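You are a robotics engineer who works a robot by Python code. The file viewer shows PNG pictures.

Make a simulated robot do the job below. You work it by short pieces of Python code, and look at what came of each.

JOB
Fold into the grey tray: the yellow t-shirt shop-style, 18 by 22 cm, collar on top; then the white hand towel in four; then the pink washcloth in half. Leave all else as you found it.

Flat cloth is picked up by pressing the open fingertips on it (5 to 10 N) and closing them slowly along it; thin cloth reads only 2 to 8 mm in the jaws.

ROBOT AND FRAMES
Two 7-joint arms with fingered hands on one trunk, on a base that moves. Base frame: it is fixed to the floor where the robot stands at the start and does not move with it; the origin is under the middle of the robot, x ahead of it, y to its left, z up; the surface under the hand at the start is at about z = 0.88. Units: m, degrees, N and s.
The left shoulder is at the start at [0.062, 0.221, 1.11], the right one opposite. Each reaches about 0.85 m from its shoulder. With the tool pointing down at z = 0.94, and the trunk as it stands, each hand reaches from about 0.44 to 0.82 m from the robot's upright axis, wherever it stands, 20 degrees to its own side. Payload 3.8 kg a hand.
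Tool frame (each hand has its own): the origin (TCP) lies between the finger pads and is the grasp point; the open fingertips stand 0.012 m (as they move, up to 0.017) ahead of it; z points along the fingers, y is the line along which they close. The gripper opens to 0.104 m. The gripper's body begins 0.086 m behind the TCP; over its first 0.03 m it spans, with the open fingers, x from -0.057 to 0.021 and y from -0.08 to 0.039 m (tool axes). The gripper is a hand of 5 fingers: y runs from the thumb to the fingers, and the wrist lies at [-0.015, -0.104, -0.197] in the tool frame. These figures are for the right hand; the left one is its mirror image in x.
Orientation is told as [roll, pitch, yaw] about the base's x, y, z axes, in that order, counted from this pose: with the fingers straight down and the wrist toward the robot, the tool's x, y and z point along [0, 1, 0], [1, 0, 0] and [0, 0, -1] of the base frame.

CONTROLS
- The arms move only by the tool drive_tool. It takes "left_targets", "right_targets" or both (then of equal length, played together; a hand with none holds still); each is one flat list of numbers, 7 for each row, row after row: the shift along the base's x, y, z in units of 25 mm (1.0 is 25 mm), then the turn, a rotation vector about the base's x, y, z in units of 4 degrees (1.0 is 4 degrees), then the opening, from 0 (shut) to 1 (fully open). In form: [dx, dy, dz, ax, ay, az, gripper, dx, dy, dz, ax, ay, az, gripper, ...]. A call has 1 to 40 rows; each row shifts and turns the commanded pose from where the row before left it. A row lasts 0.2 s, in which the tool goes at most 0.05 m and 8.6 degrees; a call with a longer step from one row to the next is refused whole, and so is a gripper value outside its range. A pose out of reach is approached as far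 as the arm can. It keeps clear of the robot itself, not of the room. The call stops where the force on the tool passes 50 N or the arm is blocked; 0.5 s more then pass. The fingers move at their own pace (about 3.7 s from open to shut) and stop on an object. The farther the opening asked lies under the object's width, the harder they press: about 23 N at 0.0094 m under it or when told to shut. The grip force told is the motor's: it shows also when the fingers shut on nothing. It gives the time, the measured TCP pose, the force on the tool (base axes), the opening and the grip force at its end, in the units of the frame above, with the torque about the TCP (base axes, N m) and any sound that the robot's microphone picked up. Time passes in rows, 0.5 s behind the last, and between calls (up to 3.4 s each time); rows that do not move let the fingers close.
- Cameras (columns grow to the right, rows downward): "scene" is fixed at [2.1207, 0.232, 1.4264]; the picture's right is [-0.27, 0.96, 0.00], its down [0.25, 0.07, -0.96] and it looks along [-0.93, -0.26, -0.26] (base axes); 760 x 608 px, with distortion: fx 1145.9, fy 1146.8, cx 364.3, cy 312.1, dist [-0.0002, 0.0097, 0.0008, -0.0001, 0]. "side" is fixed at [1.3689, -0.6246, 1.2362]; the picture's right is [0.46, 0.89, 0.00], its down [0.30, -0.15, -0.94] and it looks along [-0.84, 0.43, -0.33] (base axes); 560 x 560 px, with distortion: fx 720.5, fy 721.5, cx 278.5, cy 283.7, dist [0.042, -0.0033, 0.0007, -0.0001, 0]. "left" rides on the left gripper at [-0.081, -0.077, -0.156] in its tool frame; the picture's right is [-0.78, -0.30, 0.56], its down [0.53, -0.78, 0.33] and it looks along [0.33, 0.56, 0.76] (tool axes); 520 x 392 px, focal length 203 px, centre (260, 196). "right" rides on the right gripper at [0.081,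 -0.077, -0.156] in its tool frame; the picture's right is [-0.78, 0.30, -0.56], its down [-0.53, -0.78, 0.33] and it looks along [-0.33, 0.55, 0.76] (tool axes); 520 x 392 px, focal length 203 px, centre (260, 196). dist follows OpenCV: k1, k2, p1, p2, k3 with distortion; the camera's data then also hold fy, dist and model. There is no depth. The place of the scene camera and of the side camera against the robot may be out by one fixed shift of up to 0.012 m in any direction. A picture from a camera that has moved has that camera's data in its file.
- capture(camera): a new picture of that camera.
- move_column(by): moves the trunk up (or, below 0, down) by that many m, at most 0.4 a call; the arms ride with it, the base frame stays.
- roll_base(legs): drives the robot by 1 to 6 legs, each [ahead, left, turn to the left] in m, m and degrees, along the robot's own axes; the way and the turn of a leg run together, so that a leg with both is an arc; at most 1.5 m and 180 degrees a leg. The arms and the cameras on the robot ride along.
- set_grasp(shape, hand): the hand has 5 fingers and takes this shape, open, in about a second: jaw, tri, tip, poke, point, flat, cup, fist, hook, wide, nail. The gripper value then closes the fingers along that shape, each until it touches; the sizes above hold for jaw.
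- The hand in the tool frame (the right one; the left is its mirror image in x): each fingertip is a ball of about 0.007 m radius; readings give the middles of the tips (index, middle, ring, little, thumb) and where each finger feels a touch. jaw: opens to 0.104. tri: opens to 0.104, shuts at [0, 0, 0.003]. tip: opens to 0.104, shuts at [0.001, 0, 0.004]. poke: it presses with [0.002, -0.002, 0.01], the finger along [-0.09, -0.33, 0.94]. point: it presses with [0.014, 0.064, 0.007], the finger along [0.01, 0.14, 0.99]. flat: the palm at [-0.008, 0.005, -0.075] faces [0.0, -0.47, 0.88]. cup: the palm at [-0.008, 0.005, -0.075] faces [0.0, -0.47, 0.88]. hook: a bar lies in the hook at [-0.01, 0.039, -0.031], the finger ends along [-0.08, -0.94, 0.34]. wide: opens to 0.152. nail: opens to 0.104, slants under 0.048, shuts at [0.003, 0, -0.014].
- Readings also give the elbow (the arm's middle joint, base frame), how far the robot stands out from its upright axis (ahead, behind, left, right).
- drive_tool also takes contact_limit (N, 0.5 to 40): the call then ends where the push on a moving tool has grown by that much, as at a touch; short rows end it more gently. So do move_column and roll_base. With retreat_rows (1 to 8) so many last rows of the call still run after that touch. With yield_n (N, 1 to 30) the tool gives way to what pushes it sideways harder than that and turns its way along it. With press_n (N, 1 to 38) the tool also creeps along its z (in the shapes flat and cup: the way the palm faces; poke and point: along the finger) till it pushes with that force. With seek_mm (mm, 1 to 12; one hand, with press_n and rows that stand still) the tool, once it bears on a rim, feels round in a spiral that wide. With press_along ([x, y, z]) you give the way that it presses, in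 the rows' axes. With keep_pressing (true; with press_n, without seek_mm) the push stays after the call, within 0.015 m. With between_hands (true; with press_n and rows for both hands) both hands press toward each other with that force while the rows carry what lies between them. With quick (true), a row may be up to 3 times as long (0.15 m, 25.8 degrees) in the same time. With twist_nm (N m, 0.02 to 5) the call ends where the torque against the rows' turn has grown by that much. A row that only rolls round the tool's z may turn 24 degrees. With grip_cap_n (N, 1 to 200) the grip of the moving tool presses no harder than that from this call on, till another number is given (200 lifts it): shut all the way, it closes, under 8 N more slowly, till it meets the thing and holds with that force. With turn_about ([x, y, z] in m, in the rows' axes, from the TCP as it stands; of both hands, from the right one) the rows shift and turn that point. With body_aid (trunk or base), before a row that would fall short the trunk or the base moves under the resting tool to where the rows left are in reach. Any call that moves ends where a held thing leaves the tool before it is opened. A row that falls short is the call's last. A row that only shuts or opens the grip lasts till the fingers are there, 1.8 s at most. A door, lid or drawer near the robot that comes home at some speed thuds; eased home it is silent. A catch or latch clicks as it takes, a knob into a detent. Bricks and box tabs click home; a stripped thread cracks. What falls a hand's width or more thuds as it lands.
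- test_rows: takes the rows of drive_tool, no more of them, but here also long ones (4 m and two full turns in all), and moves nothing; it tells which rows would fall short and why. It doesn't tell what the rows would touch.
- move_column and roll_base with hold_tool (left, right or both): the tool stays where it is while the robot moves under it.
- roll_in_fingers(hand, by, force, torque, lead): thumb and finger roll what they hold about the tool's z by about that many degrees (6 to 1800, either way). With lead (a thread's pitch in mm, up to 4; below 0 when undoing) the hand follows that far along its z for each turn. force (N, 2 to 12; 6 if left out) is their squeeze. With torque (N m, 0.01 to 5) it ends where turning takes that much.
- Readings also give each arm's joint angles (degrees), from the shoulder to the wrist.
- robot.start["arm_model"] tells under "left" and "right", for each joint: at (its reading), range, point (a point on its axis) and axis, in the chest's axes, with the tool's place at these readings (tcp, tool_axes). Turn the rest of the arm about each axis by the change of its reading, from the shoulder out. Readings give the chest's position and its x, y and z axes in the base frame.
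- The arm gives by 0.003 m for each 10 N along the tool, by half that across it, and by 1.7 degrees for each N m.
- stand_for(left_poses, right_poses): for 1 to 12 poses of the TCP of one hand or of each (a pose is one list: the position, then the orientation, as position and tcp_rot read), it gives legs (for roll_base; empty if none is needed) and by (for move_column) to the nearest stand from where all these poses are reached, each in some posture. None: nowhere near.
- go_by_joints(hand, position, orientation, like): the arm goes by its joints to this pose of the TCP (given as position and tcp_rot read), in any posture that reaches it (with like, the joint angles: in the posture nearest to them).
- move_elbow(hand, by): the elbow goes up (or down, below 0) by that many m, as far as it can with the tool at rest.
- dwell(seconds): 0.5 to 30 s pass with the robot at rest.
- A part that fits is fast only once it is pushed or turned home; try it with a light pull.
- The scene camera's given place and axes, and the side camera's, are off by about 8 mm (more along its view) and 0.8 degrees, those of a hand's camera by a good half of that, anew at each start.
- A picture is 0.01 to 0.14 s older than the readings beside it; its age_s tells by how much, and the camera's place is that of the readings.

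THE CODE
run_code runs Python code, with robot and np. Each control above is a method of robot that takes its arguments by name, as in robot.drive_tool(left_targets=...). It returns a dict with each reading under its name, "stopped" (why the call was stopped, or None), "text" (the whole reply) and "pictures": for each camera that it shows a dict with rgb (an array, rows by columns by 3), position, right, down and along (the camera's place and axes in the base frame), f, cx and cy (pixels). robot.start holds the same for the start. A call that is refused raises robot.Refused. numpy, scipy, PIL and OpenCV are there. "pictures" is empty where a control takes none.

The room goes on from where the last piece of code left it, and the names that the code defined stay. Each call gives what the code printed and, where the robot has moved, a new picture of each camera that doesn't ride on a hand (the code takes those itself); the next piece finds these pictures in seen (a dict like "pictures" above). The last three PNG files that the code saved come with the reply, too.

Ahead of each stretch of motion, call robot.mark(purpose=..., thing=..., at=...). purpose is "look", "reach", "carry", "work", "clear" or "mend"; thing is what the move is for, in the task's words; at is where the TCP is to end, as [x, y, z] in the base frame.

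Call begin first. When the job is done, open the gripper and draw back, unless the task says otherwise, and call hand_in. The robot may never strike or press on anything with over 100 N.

Request:
begin()

```text
The code runs in /workdir/runs/start0.
t: 0.0
left_position: [0.455, -0.0209, 1.0663]
left_tcp_rot: [-0.2, -0.3, 0.3]
left_contact_force: [0.0, 0.0, 0.0]
left_torque: [0.0, 0.0, 0.0]
left_width: 0.1036
left_grasp_force: 0.0
left_shape: jaw
left_fingertips: [[-0.0063, 0.0581, 0.003], [0.0115, 0.0595, 0.0042], [0.0276, 0.0604, -0.0001], [0.0428, 0.0563, -0.0189], [-0.0001, -0.0596, 0.0024]]
left_joint angles: [118.2, 24.7, -80.2, 112.1, 73.9, -97.8, 85.2]
left_elbow: [0.3249, 0.317, 1.1989]
right_position: [0.3437, -0.4571, 1.0841]
right_tcp_rot: [-0.1, -0.4, -0.2]
right_contact_force: [0.0, 0.0, 0.0]
right_torque: [0.0, 0.0, 0.0]
right_width: 0.1036
right_grasp_force: 0.1
right_shape: jaw
right_fingertips: [[0.0058, 0.0573, 0.0031], [-0.0109, 0.0593, 0.0039], [-0.0272, 0.0592, -0.0003], [-0.0421, 0.0569, -0.0186], [-0.0006, -0.0585, 0.0017]]
right_joint angles: [67.9, 134.6, -42.1, 122.8, 121.5, -58.6, -0.4]
right_elbow: [-0.087, -0.4431, 1.2321]
trunk travel left (down, up): [-0.192, 0.265]
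robot x, y, heading: [-0.0014, 0.0008, 0.2]
stands out: [0.53, 0.32, 0.37, 0.52]
chest position: [0.0232, -0.0002, 1.1173]
chest axes: [[0.9831, 0.0001, -0.1829], [0.0, 1.0, 0.0001], [0.1829, -0.0001, 0.9831]]
at 0 s; pictures: scene, side
```

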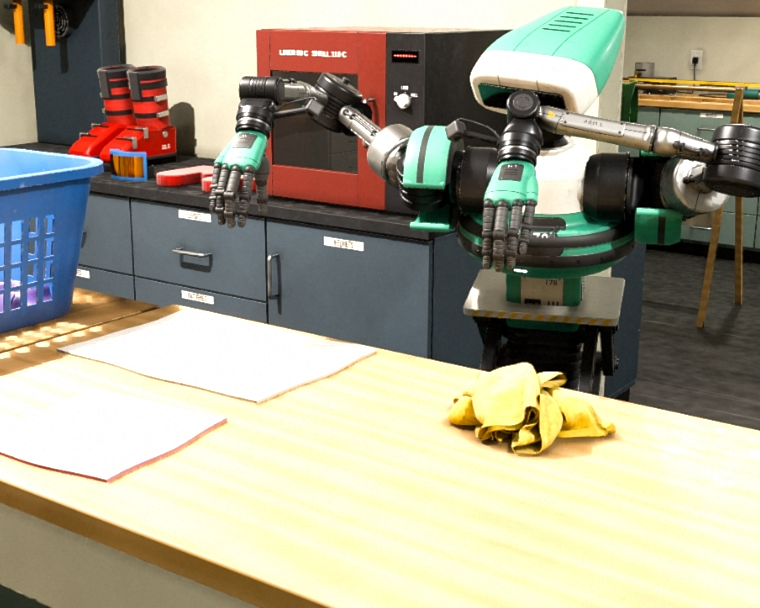

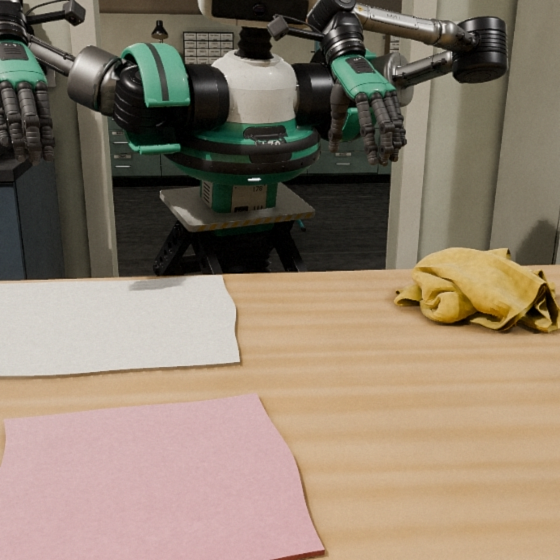

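```python
from PIL import Image
import cv2, os
print(robot.start.keys())
print(robot.start['arm_model'])
def cap(c,name=None,scale=2):
    r=robot.capture(camera=c)
    p=r['pictures'][c]
    im=Image.fromarray(p['rgb'])
    if scale!=1: im=im.resize((int(im.width*scale),int(im.height*scale)),Image.LANCZOS)
    im.save(name or c+'.png')
    return p
pl=cap('left'); pr=cap('right')
for p in (pl,pr): print({k:v for k,v in p.items() if k!='rgb'})
for c in robot.start['pictures']: print(c,{k:v for k,v in robot.start['pictures'][c].items() if k!='rgb'})
print(os.getcwd(), os.listdir('.'))
```

```text
dict_keys(['stopped', 'text', 't', 'left_position', 'left_tcp_rot', 'left_contact_force', 'left_torque', 'left_width', 'left_grasp_force', 'left_shape', 'left_fingertips', 'left_joint angles', 'left_elbow', 'right_position', 'right_tcp_rot', 'right_contact_force', 'right_torque', 'right_width', 'right_grasp_force', 'right_shape', 'right_fingertips', 'right_joint angles', 'right_elbow', 'trunk travel left (down, up)', 'robot x, y, heading', 'stands out', 'chest position', 'chest axes', 'pictures', 'arm_model'])
{'left': {'at': [118.17, 24.67, -80.17, 112.15, 73.9, -97.81, 85.19], 'range': [[-66.0, 170.0], [-23.0, 147.0], [-147.0, 147.0], [2.0, 144.0], [-164.0, 164.0], [-115.0, 115.0], [-172.0, 172.0]], 'point': [[0.0397, 0.1522, 0.0002], [0.0397, 0.2212, 0.0002], [0.1099, 0.2578, 0.0378], [0.282, 0.3166, 0.1357], [0.3028, 0.2145, 0.1678], [0.2937, -0.0056, 0.203], [0.3344, -0.0056, 0.1661]], 'axis': [[0.0, -1.0, 0.0001], [-0.4723, 0.0001, 0.8815], [-0.801, -0.4174, -0.4291], [0.5281, -0.1552, -0.8349], [0.0409, 0.9867, -0.1575], [-0.6685, -0.0901, -0.7383], [-0.7413, 0.0002, 0.6712]], 'slides': [False, False, False, False, False, False, False], 'tcp': [0.4334, -0.0208, 0.029], 'tool_axes':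 [[-0.0041, 1.0, -0.0048], [0.9821, 0.005, 0.1881], [0.1881, -0.004, -0.9821]]}, 'right': {'at': [67.93, 134.62, -42.1, 122.83, 121.48, -58.6, -0.39], 'range': [[-66.0, 170.0], [-23.0, 147.0], [-147.0, 147.0], [2.0, 144.0], [-164.0, 164.0], [-115.0, 115.0], [-172.0, 172.0]], 'point': [[0.0397, -0.152, 0.0002], [0.0397, -0.221, 0.0002], [-0.0173, -0.2834, 0.0234], [-0.129, -0.4428, 0.0923], [-0.033, -0.469, 0.1369], [0.1808, -0.4712, 0.2002], [0.2216, -0.4714, 0.1634]], 'axis': [[0.0, -1.0, 0.0001], [-0.3756, -0.0001, -0.9268], [-0.651, -0.7118, 0.2638], [-0.2376, 0.5212, 0.8197], [0.9587, -0.0097, 0.2841], [-0.009, -1.0, -0.004], [0.742, -0.004, -0.6704]], 'slides': [False, False, False, False, False, False, False], 'tcp': [0.3207, -0.457, 0.0263], 'tool_axes': [[0.0044, 1.0, -0.0011], [0.9819, -0.0041, 0.1892], [0.1892, -0.0019, -0.9819]]}}
{'position': array([ 0.3769, -0.1026,  1.2226]), 'right': array([-0.2892, -0.7808, -0.5539]), 'down': array([-0.7785,  0.5286, -0.3386]), 'along': array([ 0.5571,  0.3333, -0.7606]), 'f': 203.3, 'cx': 260.0, 'cy': 196.0, 'age_s': 0.079}
{'position': array([ 0.2647, -0.3748,  1.2387]), 'right': array([ 0.2903, -0.7754,  0.5608]), 'down': array([-0.7768, -0.5331, -0.3352]), 'along': array([ 0.5589, -0.3384, -0.7571]), 'f': 203.3, 'cx': 260.0, 'cy': 196.0, 'age_s': 0.077}
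scene {'position': array([2.1207, 0.232 , 1.4264]), 'right': array([-0.2717,  0.9624,  0.    ]), 'down': array([ 0.2539,  0.0717, -0.9646]), 'along': array([-0.9283, -0.2621, -0.2639]), 'f': 1145.9, 'cx': 364.3, 'cy': 312.1, 'fy': 1146.8, 'dist': array([-0.0002,  0.0097,  0.0008, -0.0001,  0.    ]), 'model': 'radial', 'age_s': 0.096}
right {'position': array([ 0.2647, -0.3748,  1.2387]), 'right': array([ 0.2903, -0.7754,  0.5608]), 'down': array([-0.7768, -0.5331, -0.3352]), 'along': array([ 0.5589, -0.3384, -0.7571]), 'f': 203.3, 'cx': 260.0, 'cy': 196.0, 'age_s': 0.077}
left {'position': array([ 0.3769, -0.1026,  1.2226]), 'right': array([-0.2892, -0.7808, -0.5539]), 'down': array([-0.7785,  0.5286, -0.3386]), 'along': array([ 0.5571,  0.3333, -0.7606]), 'f': 203.3, 'cx': 260.0, 'cy': 196.0, 'age_s': 0.079}
side {'position': array([ 1.3689, -0.6246,  1.2362]), 'right': array([0.4598, 0.888 , 0.    ]), 'down': array([ 0.2952, -0.1528, -0.9431]), 'along': array([-0.8375,  0.4337, -0.3324]), 'f': 720.5, 'cx': 278.5, 'cy': 283.7, 'fy': 721.5, 'dist': array([ 0.042 , -0.0033,  0.0007, -0.0001,  0.    ]), 'model': 'radial', 'age_s': 0.086}
/workdir/runs/start0 ['now.json', '.link', '.new', '.mark', '.shown', 'printed.txt', 'left.png', 'pics', 'right.png']
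at 0 s; pictures: left.png, right.png
```

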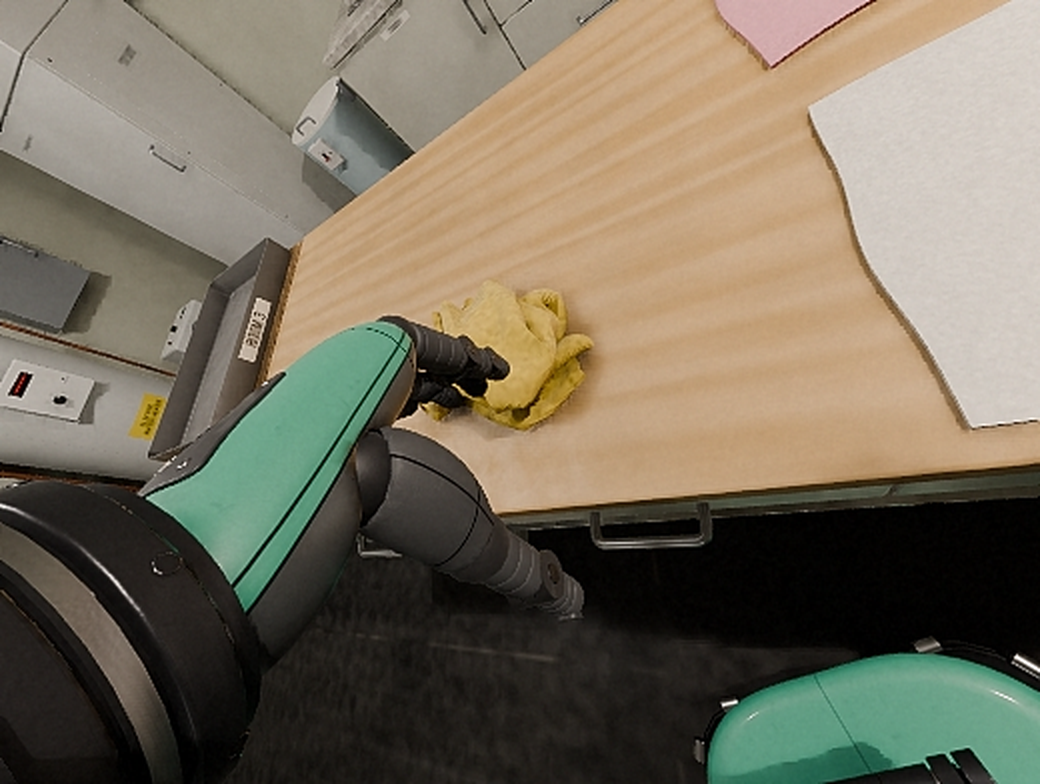

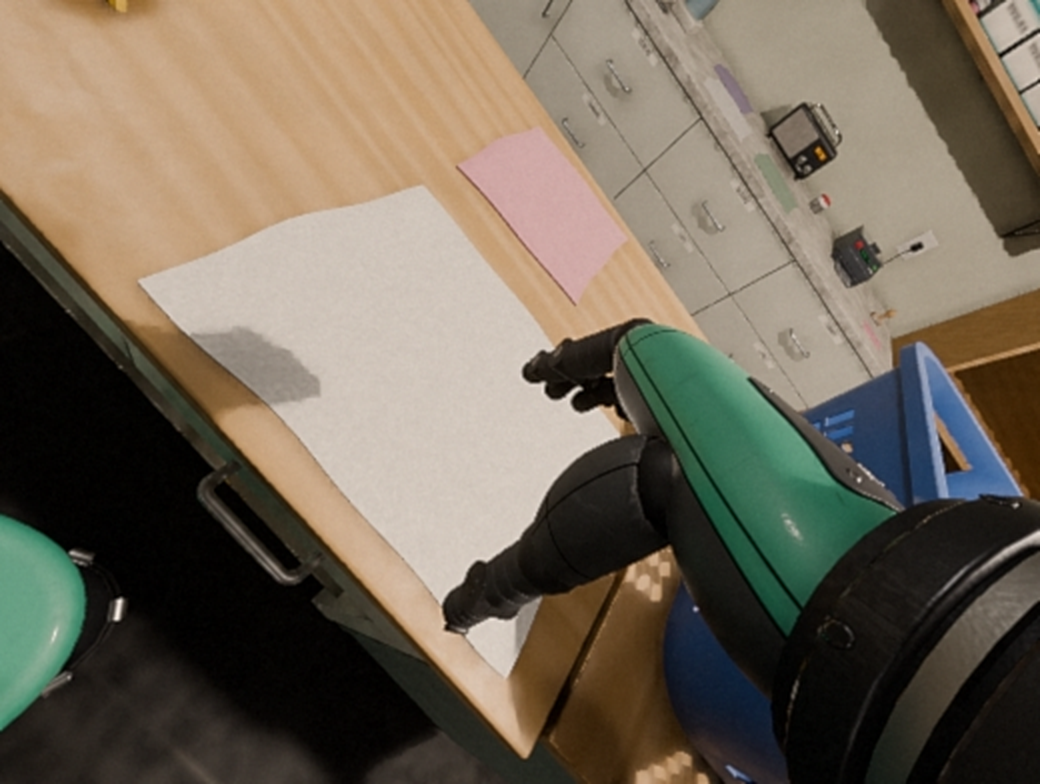

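```python
from PIL import ImageDraw
from scipy.spatial.transform import Rotation as Rot
ZT=0.88
def proj(p,P):
    P=np.asarray(P,float); d=P-p['position']
    x=d@p['right']; y=d@p['down']; z=d@p['along']
    z=np.where(z<1e-3,1e-3,z)
    x=x/z;y=y/z
    if 'dist' in p:
        k1,k2,p1,p2,k3=p['dist']; r2=x*x+y*y; r2=np.minimum(r2,2)
        c=1+k1*r2+k2*r2**2+k3*r2**3
        x,y=x*c+2*p1*x*y+p2*(r2+2*x*x), y*c+p1*(r2+2*y*y)+2*p2*x*y
    return np.stack([p['f']*x+p['cx'],p.get('fy',p['f'])*y+p['cy']],-1)
def ray(p,u,v):
    K=np.array([[p['f'],0,p['cx']],[0,p.get('fy',p['f']),p['cy']],[0,0,1.]])
    x,y=cv2.undistortPoints(np.array([[[u,v]]],float),K,np.array(p.get('dist',np.zeros(5)),float))[0,0]
    d=x*p['right']+y*p['down']+p['along']; return d/np.linalg.norm(d)
def bp(p,u,v,z=None):
    z=ZT if z is None else z
    d=ray(p,u,v); return p['position']+d*(z-p['position'][2])/d[2]
def tri(obs):
    A=np.zeros((3,3));b=np.zeros(3)
    for p,u,v in obs:
        d=ray(p,u,v);M=np.eye(3)-np.outer(d,d);A+=M;b+=M@p['position']
    X=np.linalg.solve(A,b)
    return X,[float(np.linalg.norm(np.cross(X-p['position'],ray(p,u,v)))) for p,u,v in obs]
def ortho(p,xr=(0.3,1.3),yr=(-1.0,1.0),z=None,res=0.002,grid=0.1,name=None):
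    z=ZT if z is None else z
    xs=np.arange(xr[1],xr[0],-res); ys=np.arange(yr[1],yr[0],-res)
    X,Y=np.meshgrid(xs,ys,indexing='ij')
    uv=proj(p,np.stack([X,Y,np.full_like(X,z)],-1)).astype(np.float32)
    im=cv2.remap(p['rgb'],uv[...,0],uv[...,1],cv2.INTER_CUBIC)
    im=Image.fromarray(im)
    if grid:
        d=ImageDraw.Draw(im,'RGBA')
        for x in np.arange(np.ceil(xr[0]/grid)*grid,xr[1],grid):
            r=(xr[1]-x)/res; d.line([(0,r),(im.width,r)],fill=(0,0,255,70)); d.text((2,r),'%.2f'%x,fill=(255,0,0,255))
        for y in np.arange(np.ceil(yr[0]/grid)*grid,yr[1],grid):
            c=(yr[1]-y)/res; d.line([(c,0),(c,im.height)],fill=(0,0,255,70)); d.text((c+2,2),'%.2f'%y,fill=(255,0,0,255))
    if name: im.save(name)
    return im
S0=robot.start['pictures']
a=[ortho(p) for p in (pl,pr,S0['scene'],S0['side'])]
W=Image.new('RGB',(1000,1000));W.paste(a[0],(0,0));W.paste(a[1],(0,500));W.save('o1.png')
W=Image.new('RGB',(1000,1000));W.paste(a[2],(0,0));W.paste(a[3],(0,500));W.save('o2.png')
def crop(p,box,s=4):
    im=Image.fromarray(p['rgb']).crop(box); return im.resize((int(im.width*s),int(im.height*s)),Image.LANCZOS)
c1=crop(S0['scene'],(430,340,630,470),5);c2=crop(S0['side'],(380,230,560,350),5);c3=crop(pl,(200,120,320,230),6)
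W=Image.new('RGB',(1720,1250));W.paste(c1,(0,0));W.paste(c2,(0,650));W.paste(c3,(1000,0));W.save('o3.png')
```

```text
at 0 s; pictures: o1.png, o2.png, o3.png
```

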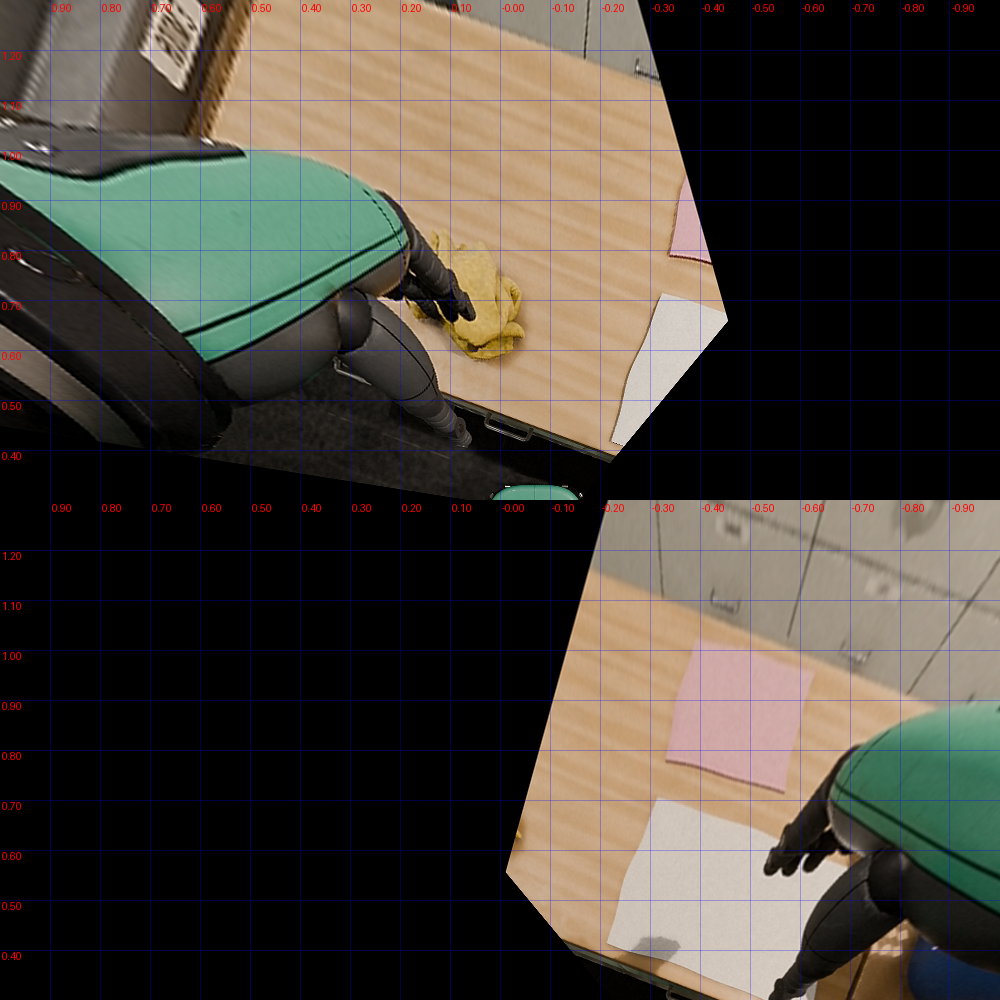

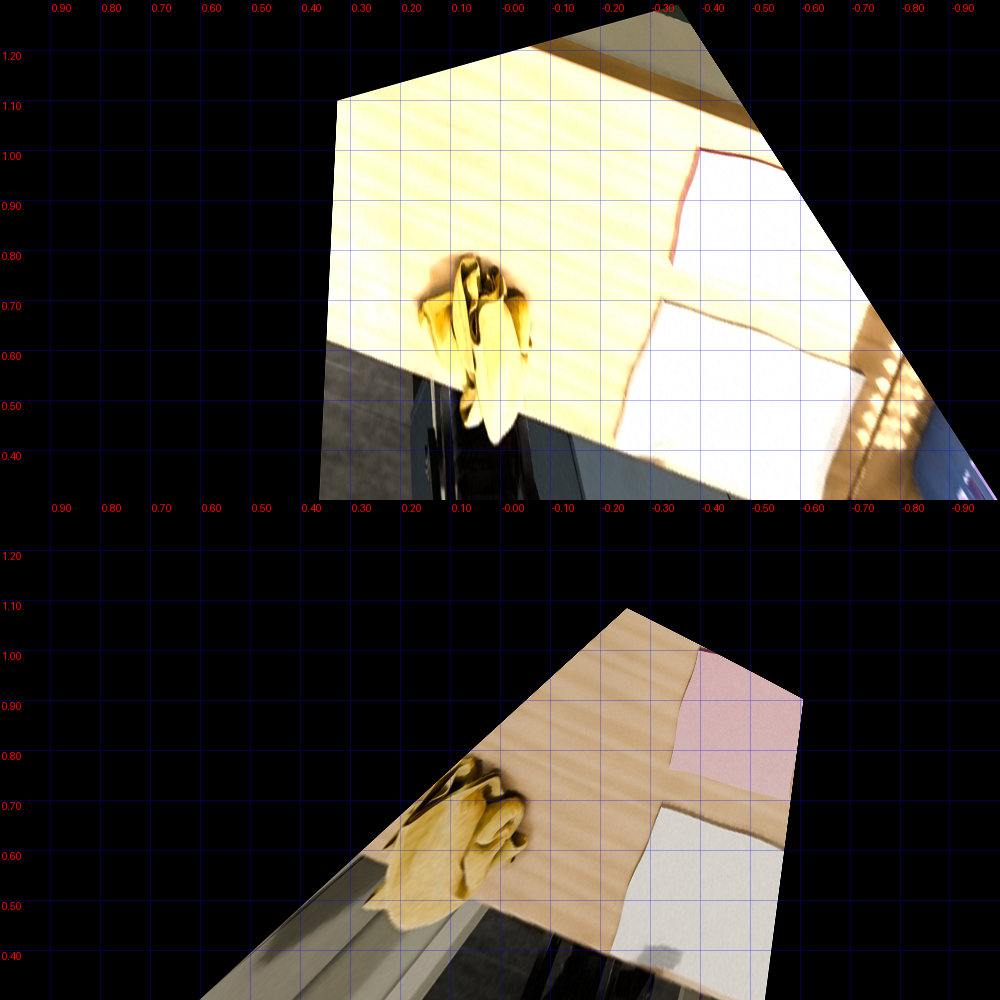

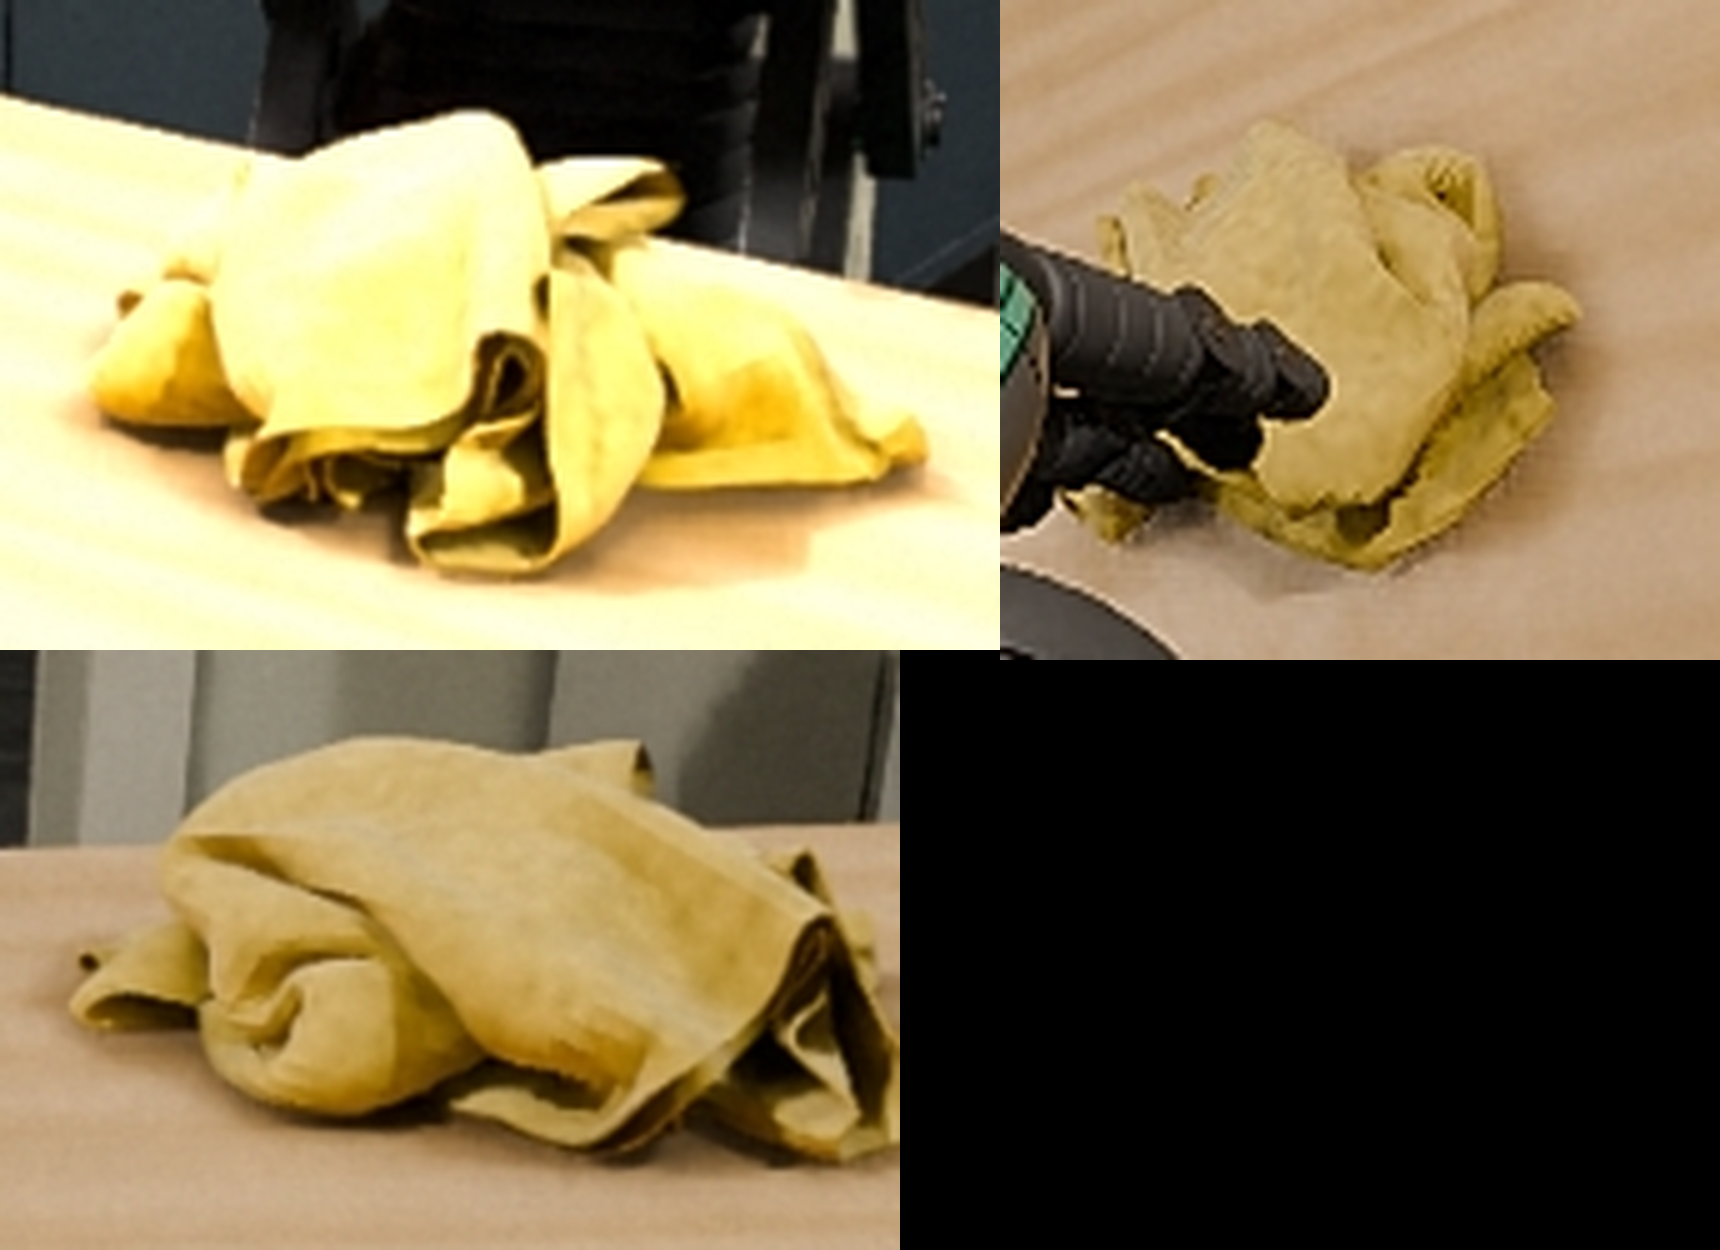

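```python
sc,sd=S0['scene'],S0['side']
# towel corner near-left, far-left ; washcloth near-left
print(tri([(pl,970/2,428/2),(pr,138/2,281/2),(sc,378,351),(sd,222,276)]))
print(tri([(pl,808/2,107/2),(pr,424/2,186/2),(sc,257,402),(sd,239,362)]))
print(tri([(pl,771/2,67/2),(pr,457/2,166/2),(sc,227,420),(sd,258,394)]))
for p,pts in ((sc,[(270,324),(450,364),(759,430)]),(pl,[(510/2,513/2),(1038/2,463/2)]),(pr,[(0,190/2),(527/2,757/2)])):
    Q=np.array([bp(p,*q) for q in pts]); d=Q[-1]-Q[0]; print(Q.round(3),np.degrees(np.arctan2(d[0],d[1])))
for nm,q in dict(a=(268,238),b=(292,250),c=(149,456),d=(213,283),e=(163,462)).items():
    print(nm,[bp(pl,q[0]/2,q[1]/2,z).round(3) for z in (0.88,0.93,0.95)])
crop(pl,(60,100,180,250),7).save('c1.png')
crop(sc,(0,0,760,608),2).save('c2.png')
```

```text
(array([ 0.41514175, -0.22183537,  0.88254674]), [0.0031485059308554468, 0.006884462215314457, 0.005918529723247993, 0.005041853479236331])
(array([ 0.7033256 , -0.32230953,  0.88427706]), [0.004884397992826683, 0.004753456622673621, 0.0030861737148962063, 0.0067606879649407935])
(array([ 0.77898744, -0.33626015,  0.88362059]), [0.004493727485622002, 0.004351133879269517, 0.0031484687122241865, 0.006003142392231049])
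[[ 0.319 -0.447  0.88 ]
 [ 0.456 -0.1    0.88 ]
 [ 0.622  0.347  0.88 ]] 20.85815668366136
[[ 0.511  0.103  0.88 ]
 [ 0.389 -0.23   0.88 ]] -159.84331495655783
[[ 0.422 -0.123  0.88 ]
 [ 0.219 -0.659  0.88 ]] -159.25672425829592
a [array([1.599, 0.629, 0.88 ]), array([1.421, 0.522, 0.93 ]), array([1.349, 0.479, 0.95 ])]
b [array([1.4  , 0.503, 0.88 ]), array([1.251, 0.415, 0.93 ]), array([1.191, 0.379, 0.95 ])]
c [array([1.153, 1.151, 0.88 ]), array([1.039, 0.968, 0.93 ]), array([0.994, 0.895, 0.95 ])]
d [array([1.717, 0.961, 0.88 ]), array([1.521, 0.806, 0.93 ]), array([1.443, 0.744, 0.95 ])]
e [array([1.074, 1.041, 0.88 ]), array([0.973, 0.874, 0.93 ]), array([0.932, 0.807, 0.95 ])]
at 0 s; pictures: c1.png, c2.png
```

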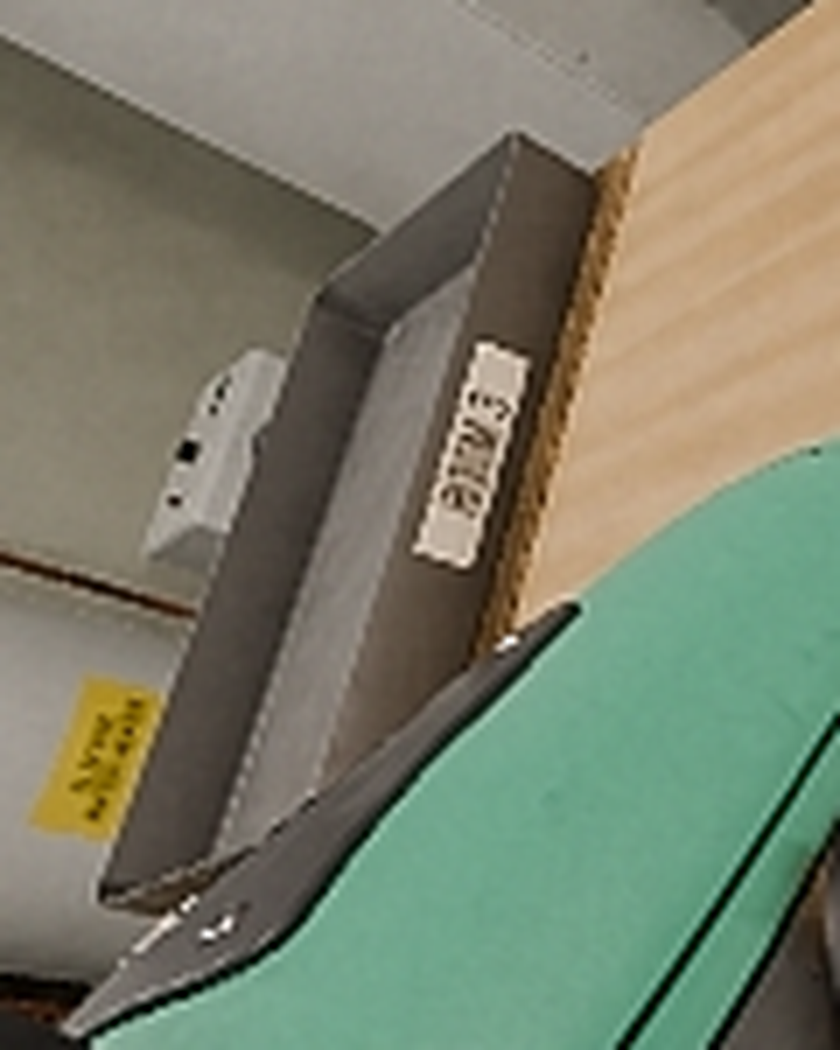

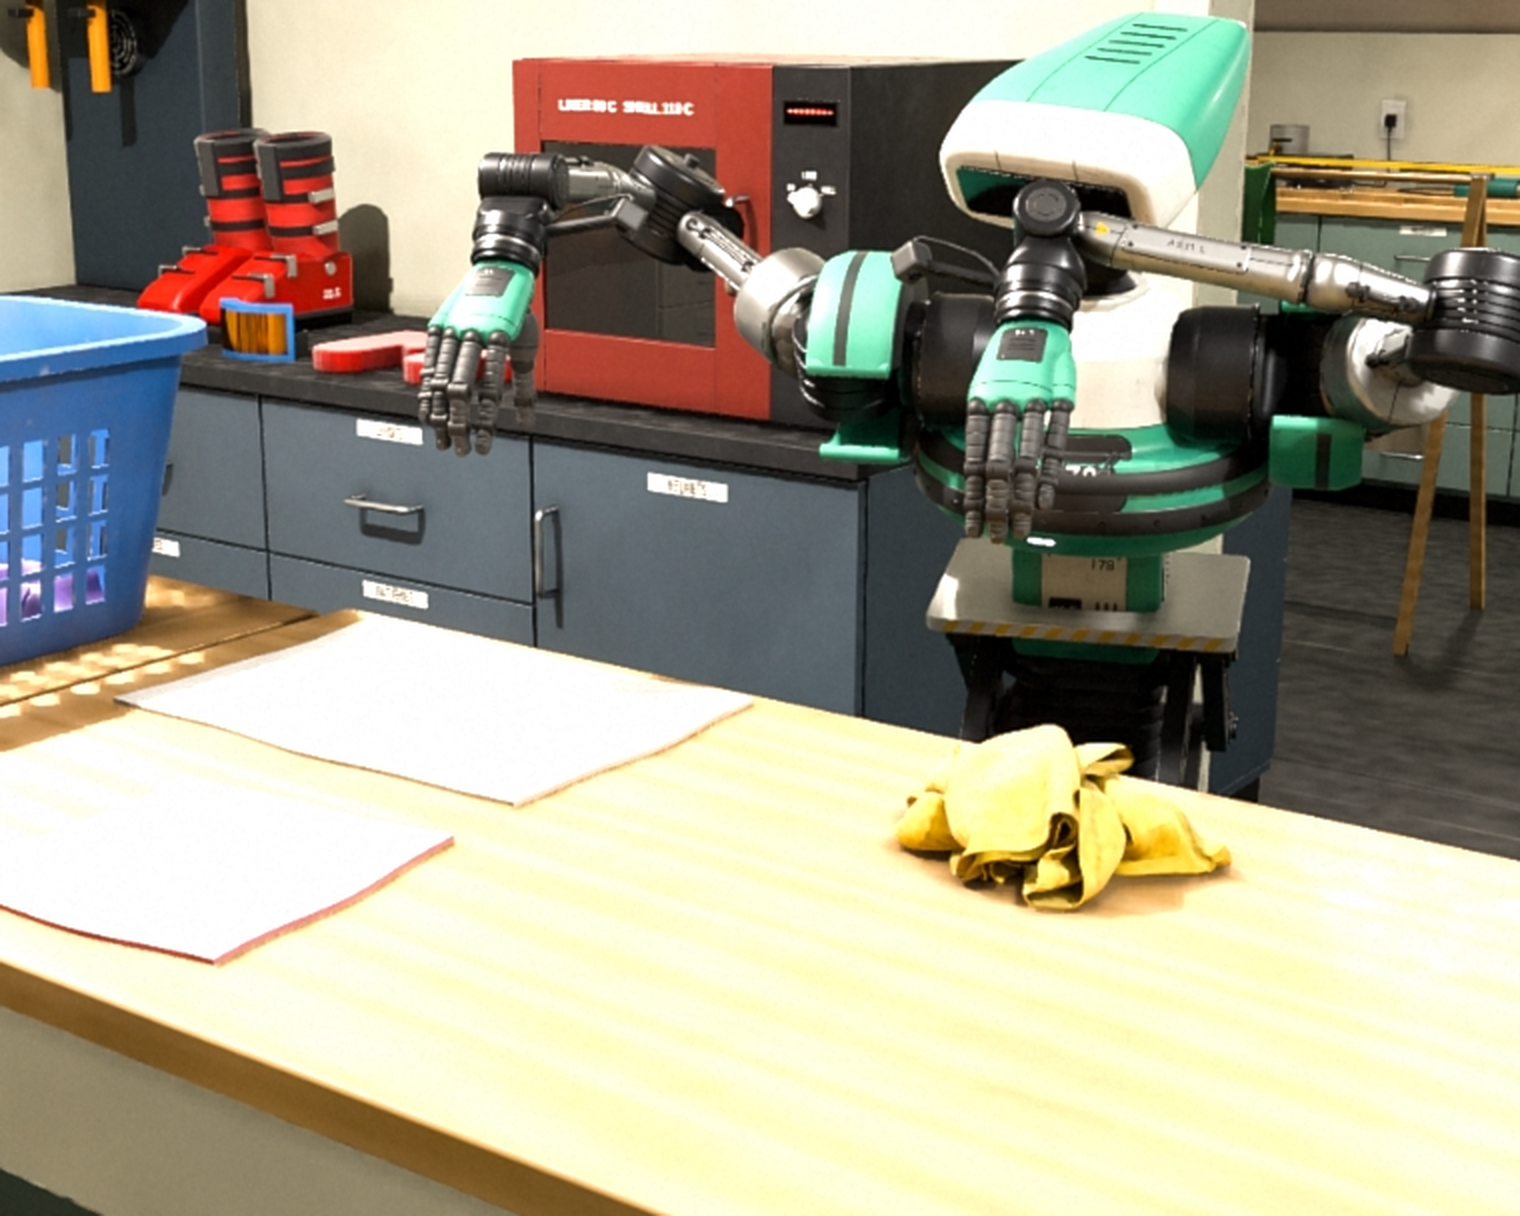

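```python
ANG=-20.6
RT=Rot.from_euler('z',ANG,degrees=True).as_matrix()   # table frame -> base frame
toB=lambda p: RT@np.asarray(p,float)
toT=lambda p: RT.T@np.asarray(p,float)
R0=np.array([[0,1,0],[1,0,0],[0,0,-1.]]).T
def ori(roll=0,pitch=0,yaw=0): return Rot.from_euler('xyz',[roll,pitch,yaw],degrees=True).as_matrix()@R0
def rpy(R): return Rot.from_matrix(R@R0.T).as_euler('xyz',degrees=True)
def camT(p):
    q=dict(p)
    for k in ('position','right','down','along'): q[k]=toT(p[k])
    return q
ST={}
def upd(r):
    ST.update({k:v for k,v in r.items() if k not in('pictures',)}); return r
upd(robot.start)
def pos(h): return toT(ST[h+'_position'])
def rot(h): return RT.T@ori(*ST[h+'_tcp_rot'])
def basepose():
    x,y,a=ST['robot x, y, heading']; p=toT([x,y,0]); return np.array([p[0],p[1],a-ANG])
def show(r=None):
    print('t',ST['t'],'stopped',ST.get('stopped'),'base',basepose().round(3),'chest',toT(ST['chest position']).round(3))
    for h in('left','right'):
        print(h,pos(h).round(4),rpy(rot(h)).round(1),'F',toT(ST[h+'_contact_force']).round(1),'w',ST[h+'_width'],'g',ST[h+'_grasp_force'],'q',ST[h+'_joint angles'],'elb',toT(ST[h+'_elbow']).round(2))
def mark(purpose,thing,at): robot.mark(purpose=purpose,thing=thing,at=[float(round(v,3)) for v in toB(at)])
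def leg_to(x,y,a):
    b=basepose(); th=np.radians(a-b[2]); c,s=np.cos(np.radians(b[2])),np.sin(np.radians(b[2]))
    d=np.array([[c,s],[-s,c]])@(np.array([x,y])-b[:2])
    if abs(th)>1e-4:
        V=np.array([[np.sin(th),-(1-np.cos(th))],[1-np.cos(th),np.sin(th)]])/th; d=np.linalg.solve(V,d)
    return [float(d[0]),float(d[1]),float(np.degrees(th))]
LOG=[]
def cap(c):
    r=robot.capture(camera=c); p=camT(r['pictures'][c]); LOG.append((c,p)); return p
def big(p,s=2): return crop(p,(0,0,p['rgb'].shape[1],p['rgb'].shape[0]),s)
def sheet(ims,name,cols=2):
    rows=[ims[i:i+cols] for i in range(0,len(ims),cols)]
    W=Image.new('RGB',(max(sum(i.width for i in r) for r in rows),sum(max(i.height for i in r) for r in rows)))
    y=0
    for r in rows:
        x=0
        for i in r: W.paste(i,(x,y)); x+=i.width
        y+=max(i.height for i in r)
    W.save(name)
P0={k:camT(v) for k,v in dict(left=pl,right=pr,scene=sc,side=sd).items()}
L=leg_to(0.08,0.31,0); print(L)
mark('reach','yellow t-shirt',[0.535,0.29,1.066])
r=upd(robot.roll_base(legs=[L])); show(); print(r['text'])
pl=cap('left');pr=cap('right'); big(pl).save('l.png'); big(pr).save('r.png')
```

```text
[0.1369167992951032, 0.29152438076500026, -20.8]
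t 2.3 stopped None base [ 0.084  0.308 -0.5  ] chest [0.106 0.308 1.117]
left [0.5377 0.283  1.0666] [-0.1 -0.3 -0.3] F [-0.2 -0.3  0.5] w 0.1036 g 0.1 q [118.2, 24.7, -80.2, 112.2, 73.9, -97.8, 85.2] elb [0.41 0.62 1.2 ]
right [ 0.4222 -0.1521  1.0835] [-0.  -0.4 -0.8] F [ 0.3 -0.1 -0.2] w 0.1036 g 0.0 q [67.9, 134.6, -42.1, 122.8, 121.5, -58.6, -0.4] elb [-0.01 -0.13  1.23]
t: 2.3
left_position: [0.6029, 0.0757, 1.0666]
left_tcp_rot: [-0.1, -0.3, -20.9]
left_contact_force: [-0.3, -0.2, 0.5]
left_torque: [0.04, 0.0, 0.01]
left_width: 0.1036
left_grasp_force: 0.1
left_shape: jaw
left_fingertips: [[-0.0063, 0.0581, 0.003], [0.0115, 0.0595, 0.0042], [0.0276, 0.0604, -0.0001], [0.0428, 0.0563, -0.0189], [-0.0001, -0.0596, 0.0024]]
left_joint angles: [118.2, 24.7, -80.2, 112.2, 73.9, -97.8, 85.2]
left_elbow: [0.606, 0.4389, 1.1989]
right_position: [0.3417, -0.2909, 1.0835]
right_tcp_rot: [0.0, -0.4, -21.4]
right_contact_force: [0.2, -0.2, -0.2]
right_torque: [0.0, 0.02, 0.01]
right_width: 0.1036
right_grasp_force: 0.0
right_shape: jaw
right_fingertips: [[0.0058, 0.0573, 0.0031], [-0.0109, 0.0593, 0.0039], [-0.0272, 0.0592, -0.0003], [-0.0421, 0.0569, -0.0186], [-0.0006, -0.0585, 0.0017]]
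right_joint angles: [67.9, 134.6, -42.1, 122.8, 121.5, -58.6, -0.4]
right_elbow: [-0.0529, -0.121, 1.232]
trunk travel left (down, up): [-0.192, 0.265]
robot x, y, heading: [0.1873, 0.2585, -21.1]
stands out: [0.53, 0.38, 0.37, 0.52]
chest position: [0.2082, 0.2513, 1.1174]
chest axes: [[0.9169, -0.3551, -0.1821], [0.3614, 0.9324, 0.0018], [0.1692, -0.0675, 0.9833]]
at 2 s; pictures: scene, side, l.png, r.png
```

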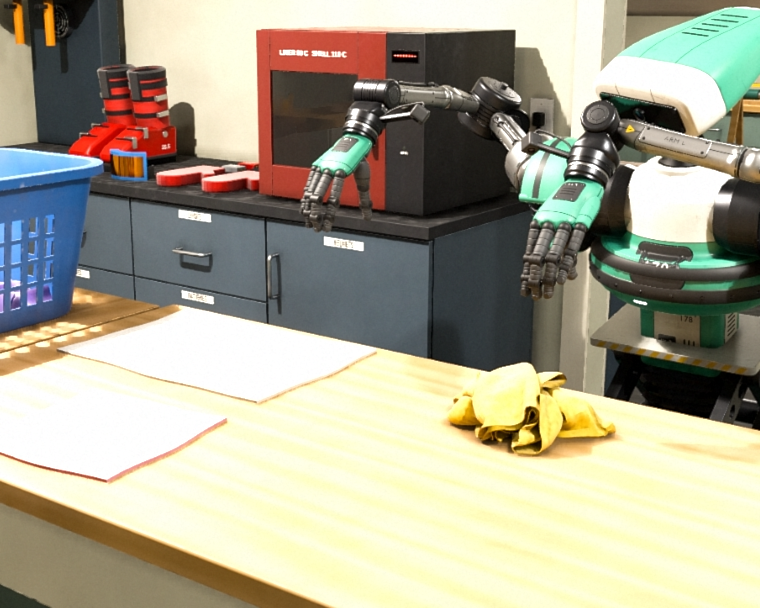

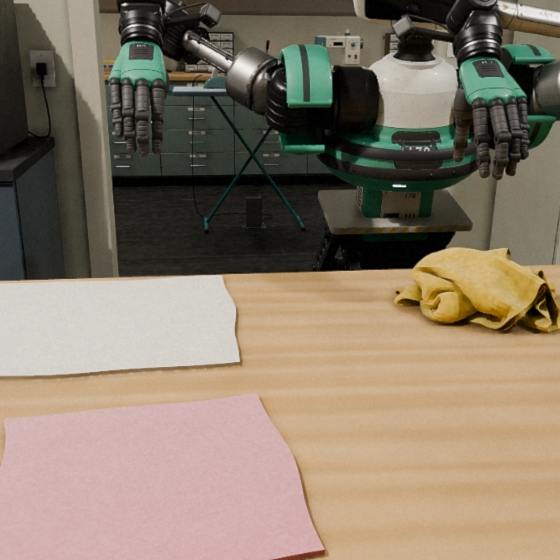

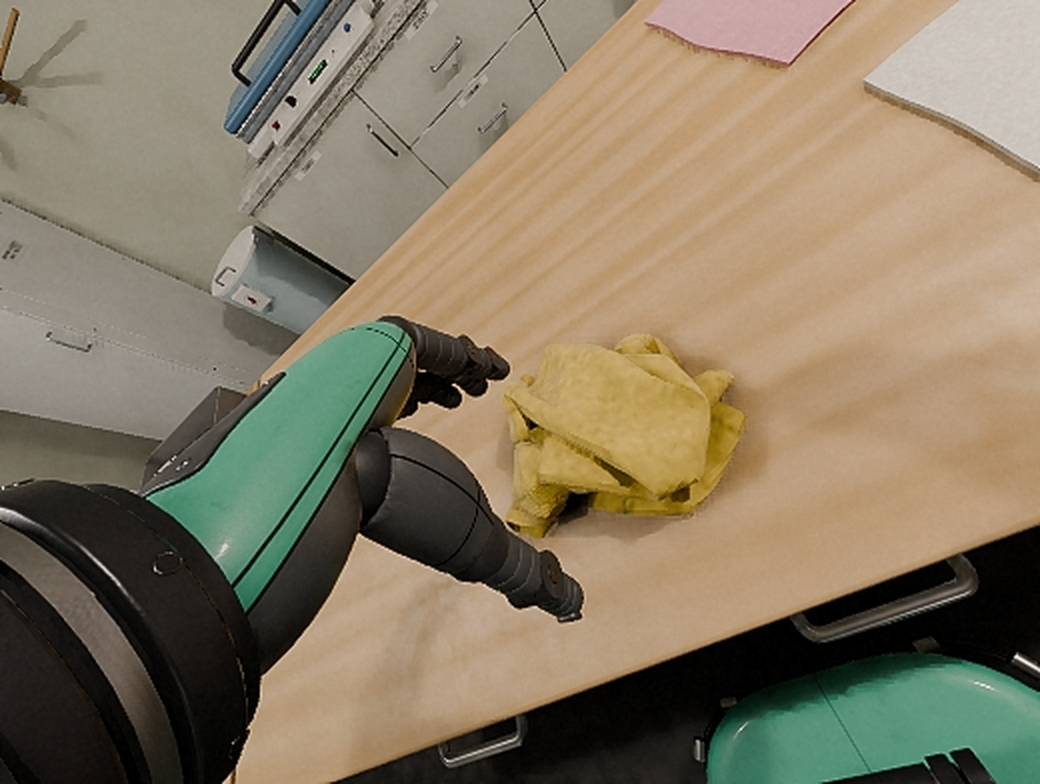

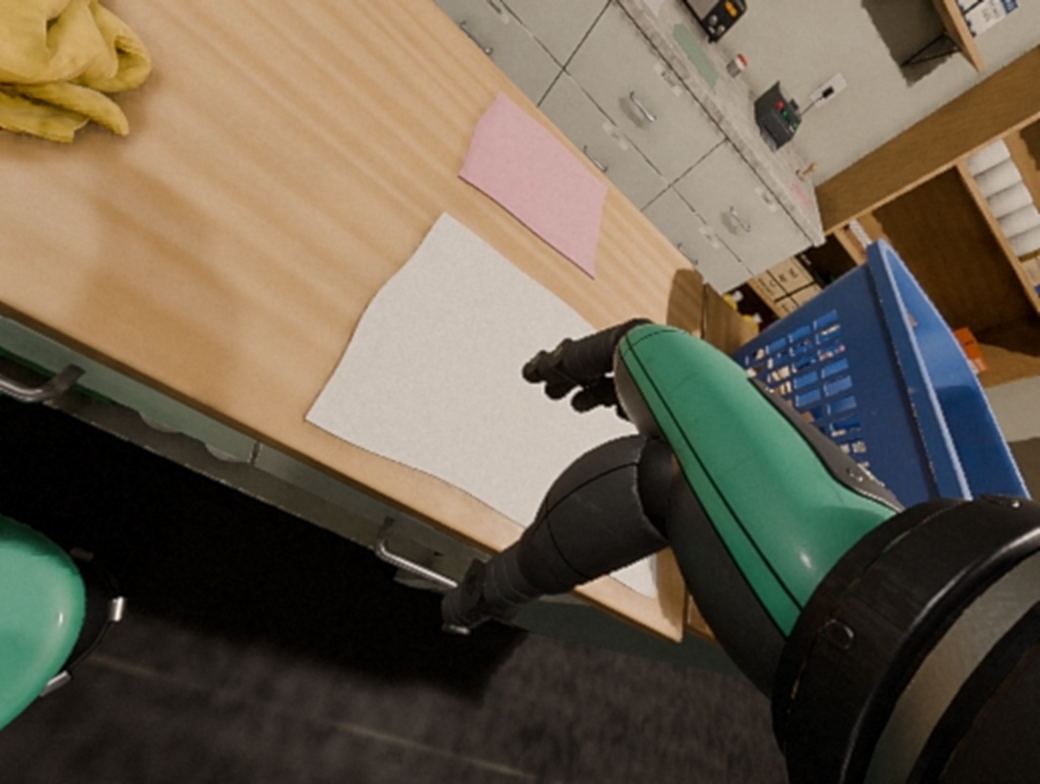

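```python
from scipy.spatial.transform import Slerp
def capn(c,n=4):
    ps=[camT(robot.capture(camera=c)['pictures'][c]) for _ in range(n)]
    p=ps[-1]; p['rgb']=np.mean([q['rgb'].astype(float) for q in ps],0).round().astype(np.uint8); LOG.append((c,p)); return p
def zoom(p,box,s=4,gam=1.0,step=20,con=None):
    box=[int(b) for b in box]
    a=np.array(Image.fromarray(p['rgb']).crop(box)).astype(float)/255
    if con: a=np.clip((a-con[0])/(con[1]-con[0]),0,1)
    im=Image.fromarray((a**gam*255).astype(np.uint8)); im=im.resize((int(im.width*s),int(im.height*s)),Image.LANCZOS)
    d=ImageDraw.Draw(im,'RGBA')
    for u in range((box[0]//step+1)*step,box[2],step):
        X=(u-box[0]+.5)*s; d.line([(X,0),(X,8)],fill=(255,0,0,255)); d.text((X+2,8),str(u),fill=(255,0,0,255))
        for v in range((box[1]//step+1)*step,box[3],step):
            Y=(v-box[1]+.5)*s; d.ellipse([X-1,Y-1,X+1,Y+1],fill=(0,0,255,200))
    for v in range((box[1]//step+1)*step,box[3],step):
        Y=(v-box[1]+.5)*s; d.line([(0,Y),(8,Y)],fill=(255,0,0,255)); d.text((10,Y-5),str(v),fill=(255,0,0,255))
    return im
GR={'left':1.0,'right':1.0}
def plan(L=None,R=None,v=0.035,w=7.0,ease=True):
    """L,R: lists of waypoints (pos or None, Rmatrix or None, grip or None[, rows]) in the table frame; same length if both."""
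    hs={h:W for h,W in(('left',L),('right',R)) if W}
    cur={h:(pos(h),rot(h),GR[h]) for h in hs}; rows={h:[] for h in hs}
    for i in range(len(next(iter(hs.values())))):
        tg={};n=1;nf=None
        for h,W in hs.items():
            wp=W[i]; p=cur[h][0] if wp[0] is None else np.array(wp[0],float); Rr=cur[h][1] if wp[1] is None else wp[1]; g=cur[h][2] if wp[2] is None else wp[2]
            tg[h]=(p,Rr,g); ang=np.degrees(Rot.from_matrix(Rr@cur[h][1].T).magnitude())
            n=max(n,int(np.ceil(np.linalg.norm(p-cur[h][0])/v-1e-6)),int(np.ceil(ang/w-1e-6)))
            if len(wp)>3: nf=wp[3]
        if nf: n=max(nf,1)
        for h in hs:
            dp=toB(tg[h][0]-cur[h][0])/n/0.025; dr=toB(Rot.from_matrix(tg[h][1]@cur[h][1].T).as_rotvec(degrees=True))/n/4
            for k in range(n): rows[h].append(list(dp)+list(dr)+[cur[h][2]+(tg[h][2]-cur[h][2])*((k+1)/n if GRAMP else 1)])
            cur[h]=tg[h]
    return rows
GRAMP=False
def args(rows): return {h+'_targets':[float(x) for r in rr for x in r] for h,rr in rows.items()}
def test(L=None,R=None,**k):
    rows=plan(L,R,**k); r=robot.test_rows(**args(rows)); print(len(next(iter(rows.values()))),'rows:',r['text']); return r
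def go(L=None,R=None,v=0.035,w=7.0,quiet=False,**kw):
    rows=plan(L,R,v=v,w=w); n=len(next(iter(rows.values())))
    for i in range(0,n,40):
        part={h:rr[i:i+40] for h,rr in rows.items()}
        r=upd(robot.drive_tool(**args(part),**kw))
        for h in part: GR[h]=part[h][-1][6]
        if r['stopped']: break
    if not quiet: show()
    extra=[l for l in r['text'].split('\n') if not any(l.startswith(k) for k in('t:','left_position','left_tcp','left_contact','left_torque','left_width','left_grasp','left_shape','left_fingertips','left_joint','left_elbow','right_position','right_tcp','right_contact','right_torque','right_width','right_grasp','right_shape','right_fingertips','right_joint','right_elbow','trunk','robot x','stands','chest'))]
    if extra: print(extra)
    return r
pl=capn('left',6);pr=capn('right',6);sc=capn('scene',6);sd=capn('side',6)
sheet([zoom(pl,(240,150,390,285),6,con=(0.1,0.85)),zoom(pr,(0,0,100,90),8,con=(0.1,0.85)),zoom(sc,(435,350,625,465),5,gam=2),zoom(sd,(385,235,560,345),5,con=(0.05,0.8))],'a.png')
print(bp(pl,310,210,0.94))
```

```text
[0.59317139 0.25566565 0.94      ]
at 2 s; pictures: a.png
```

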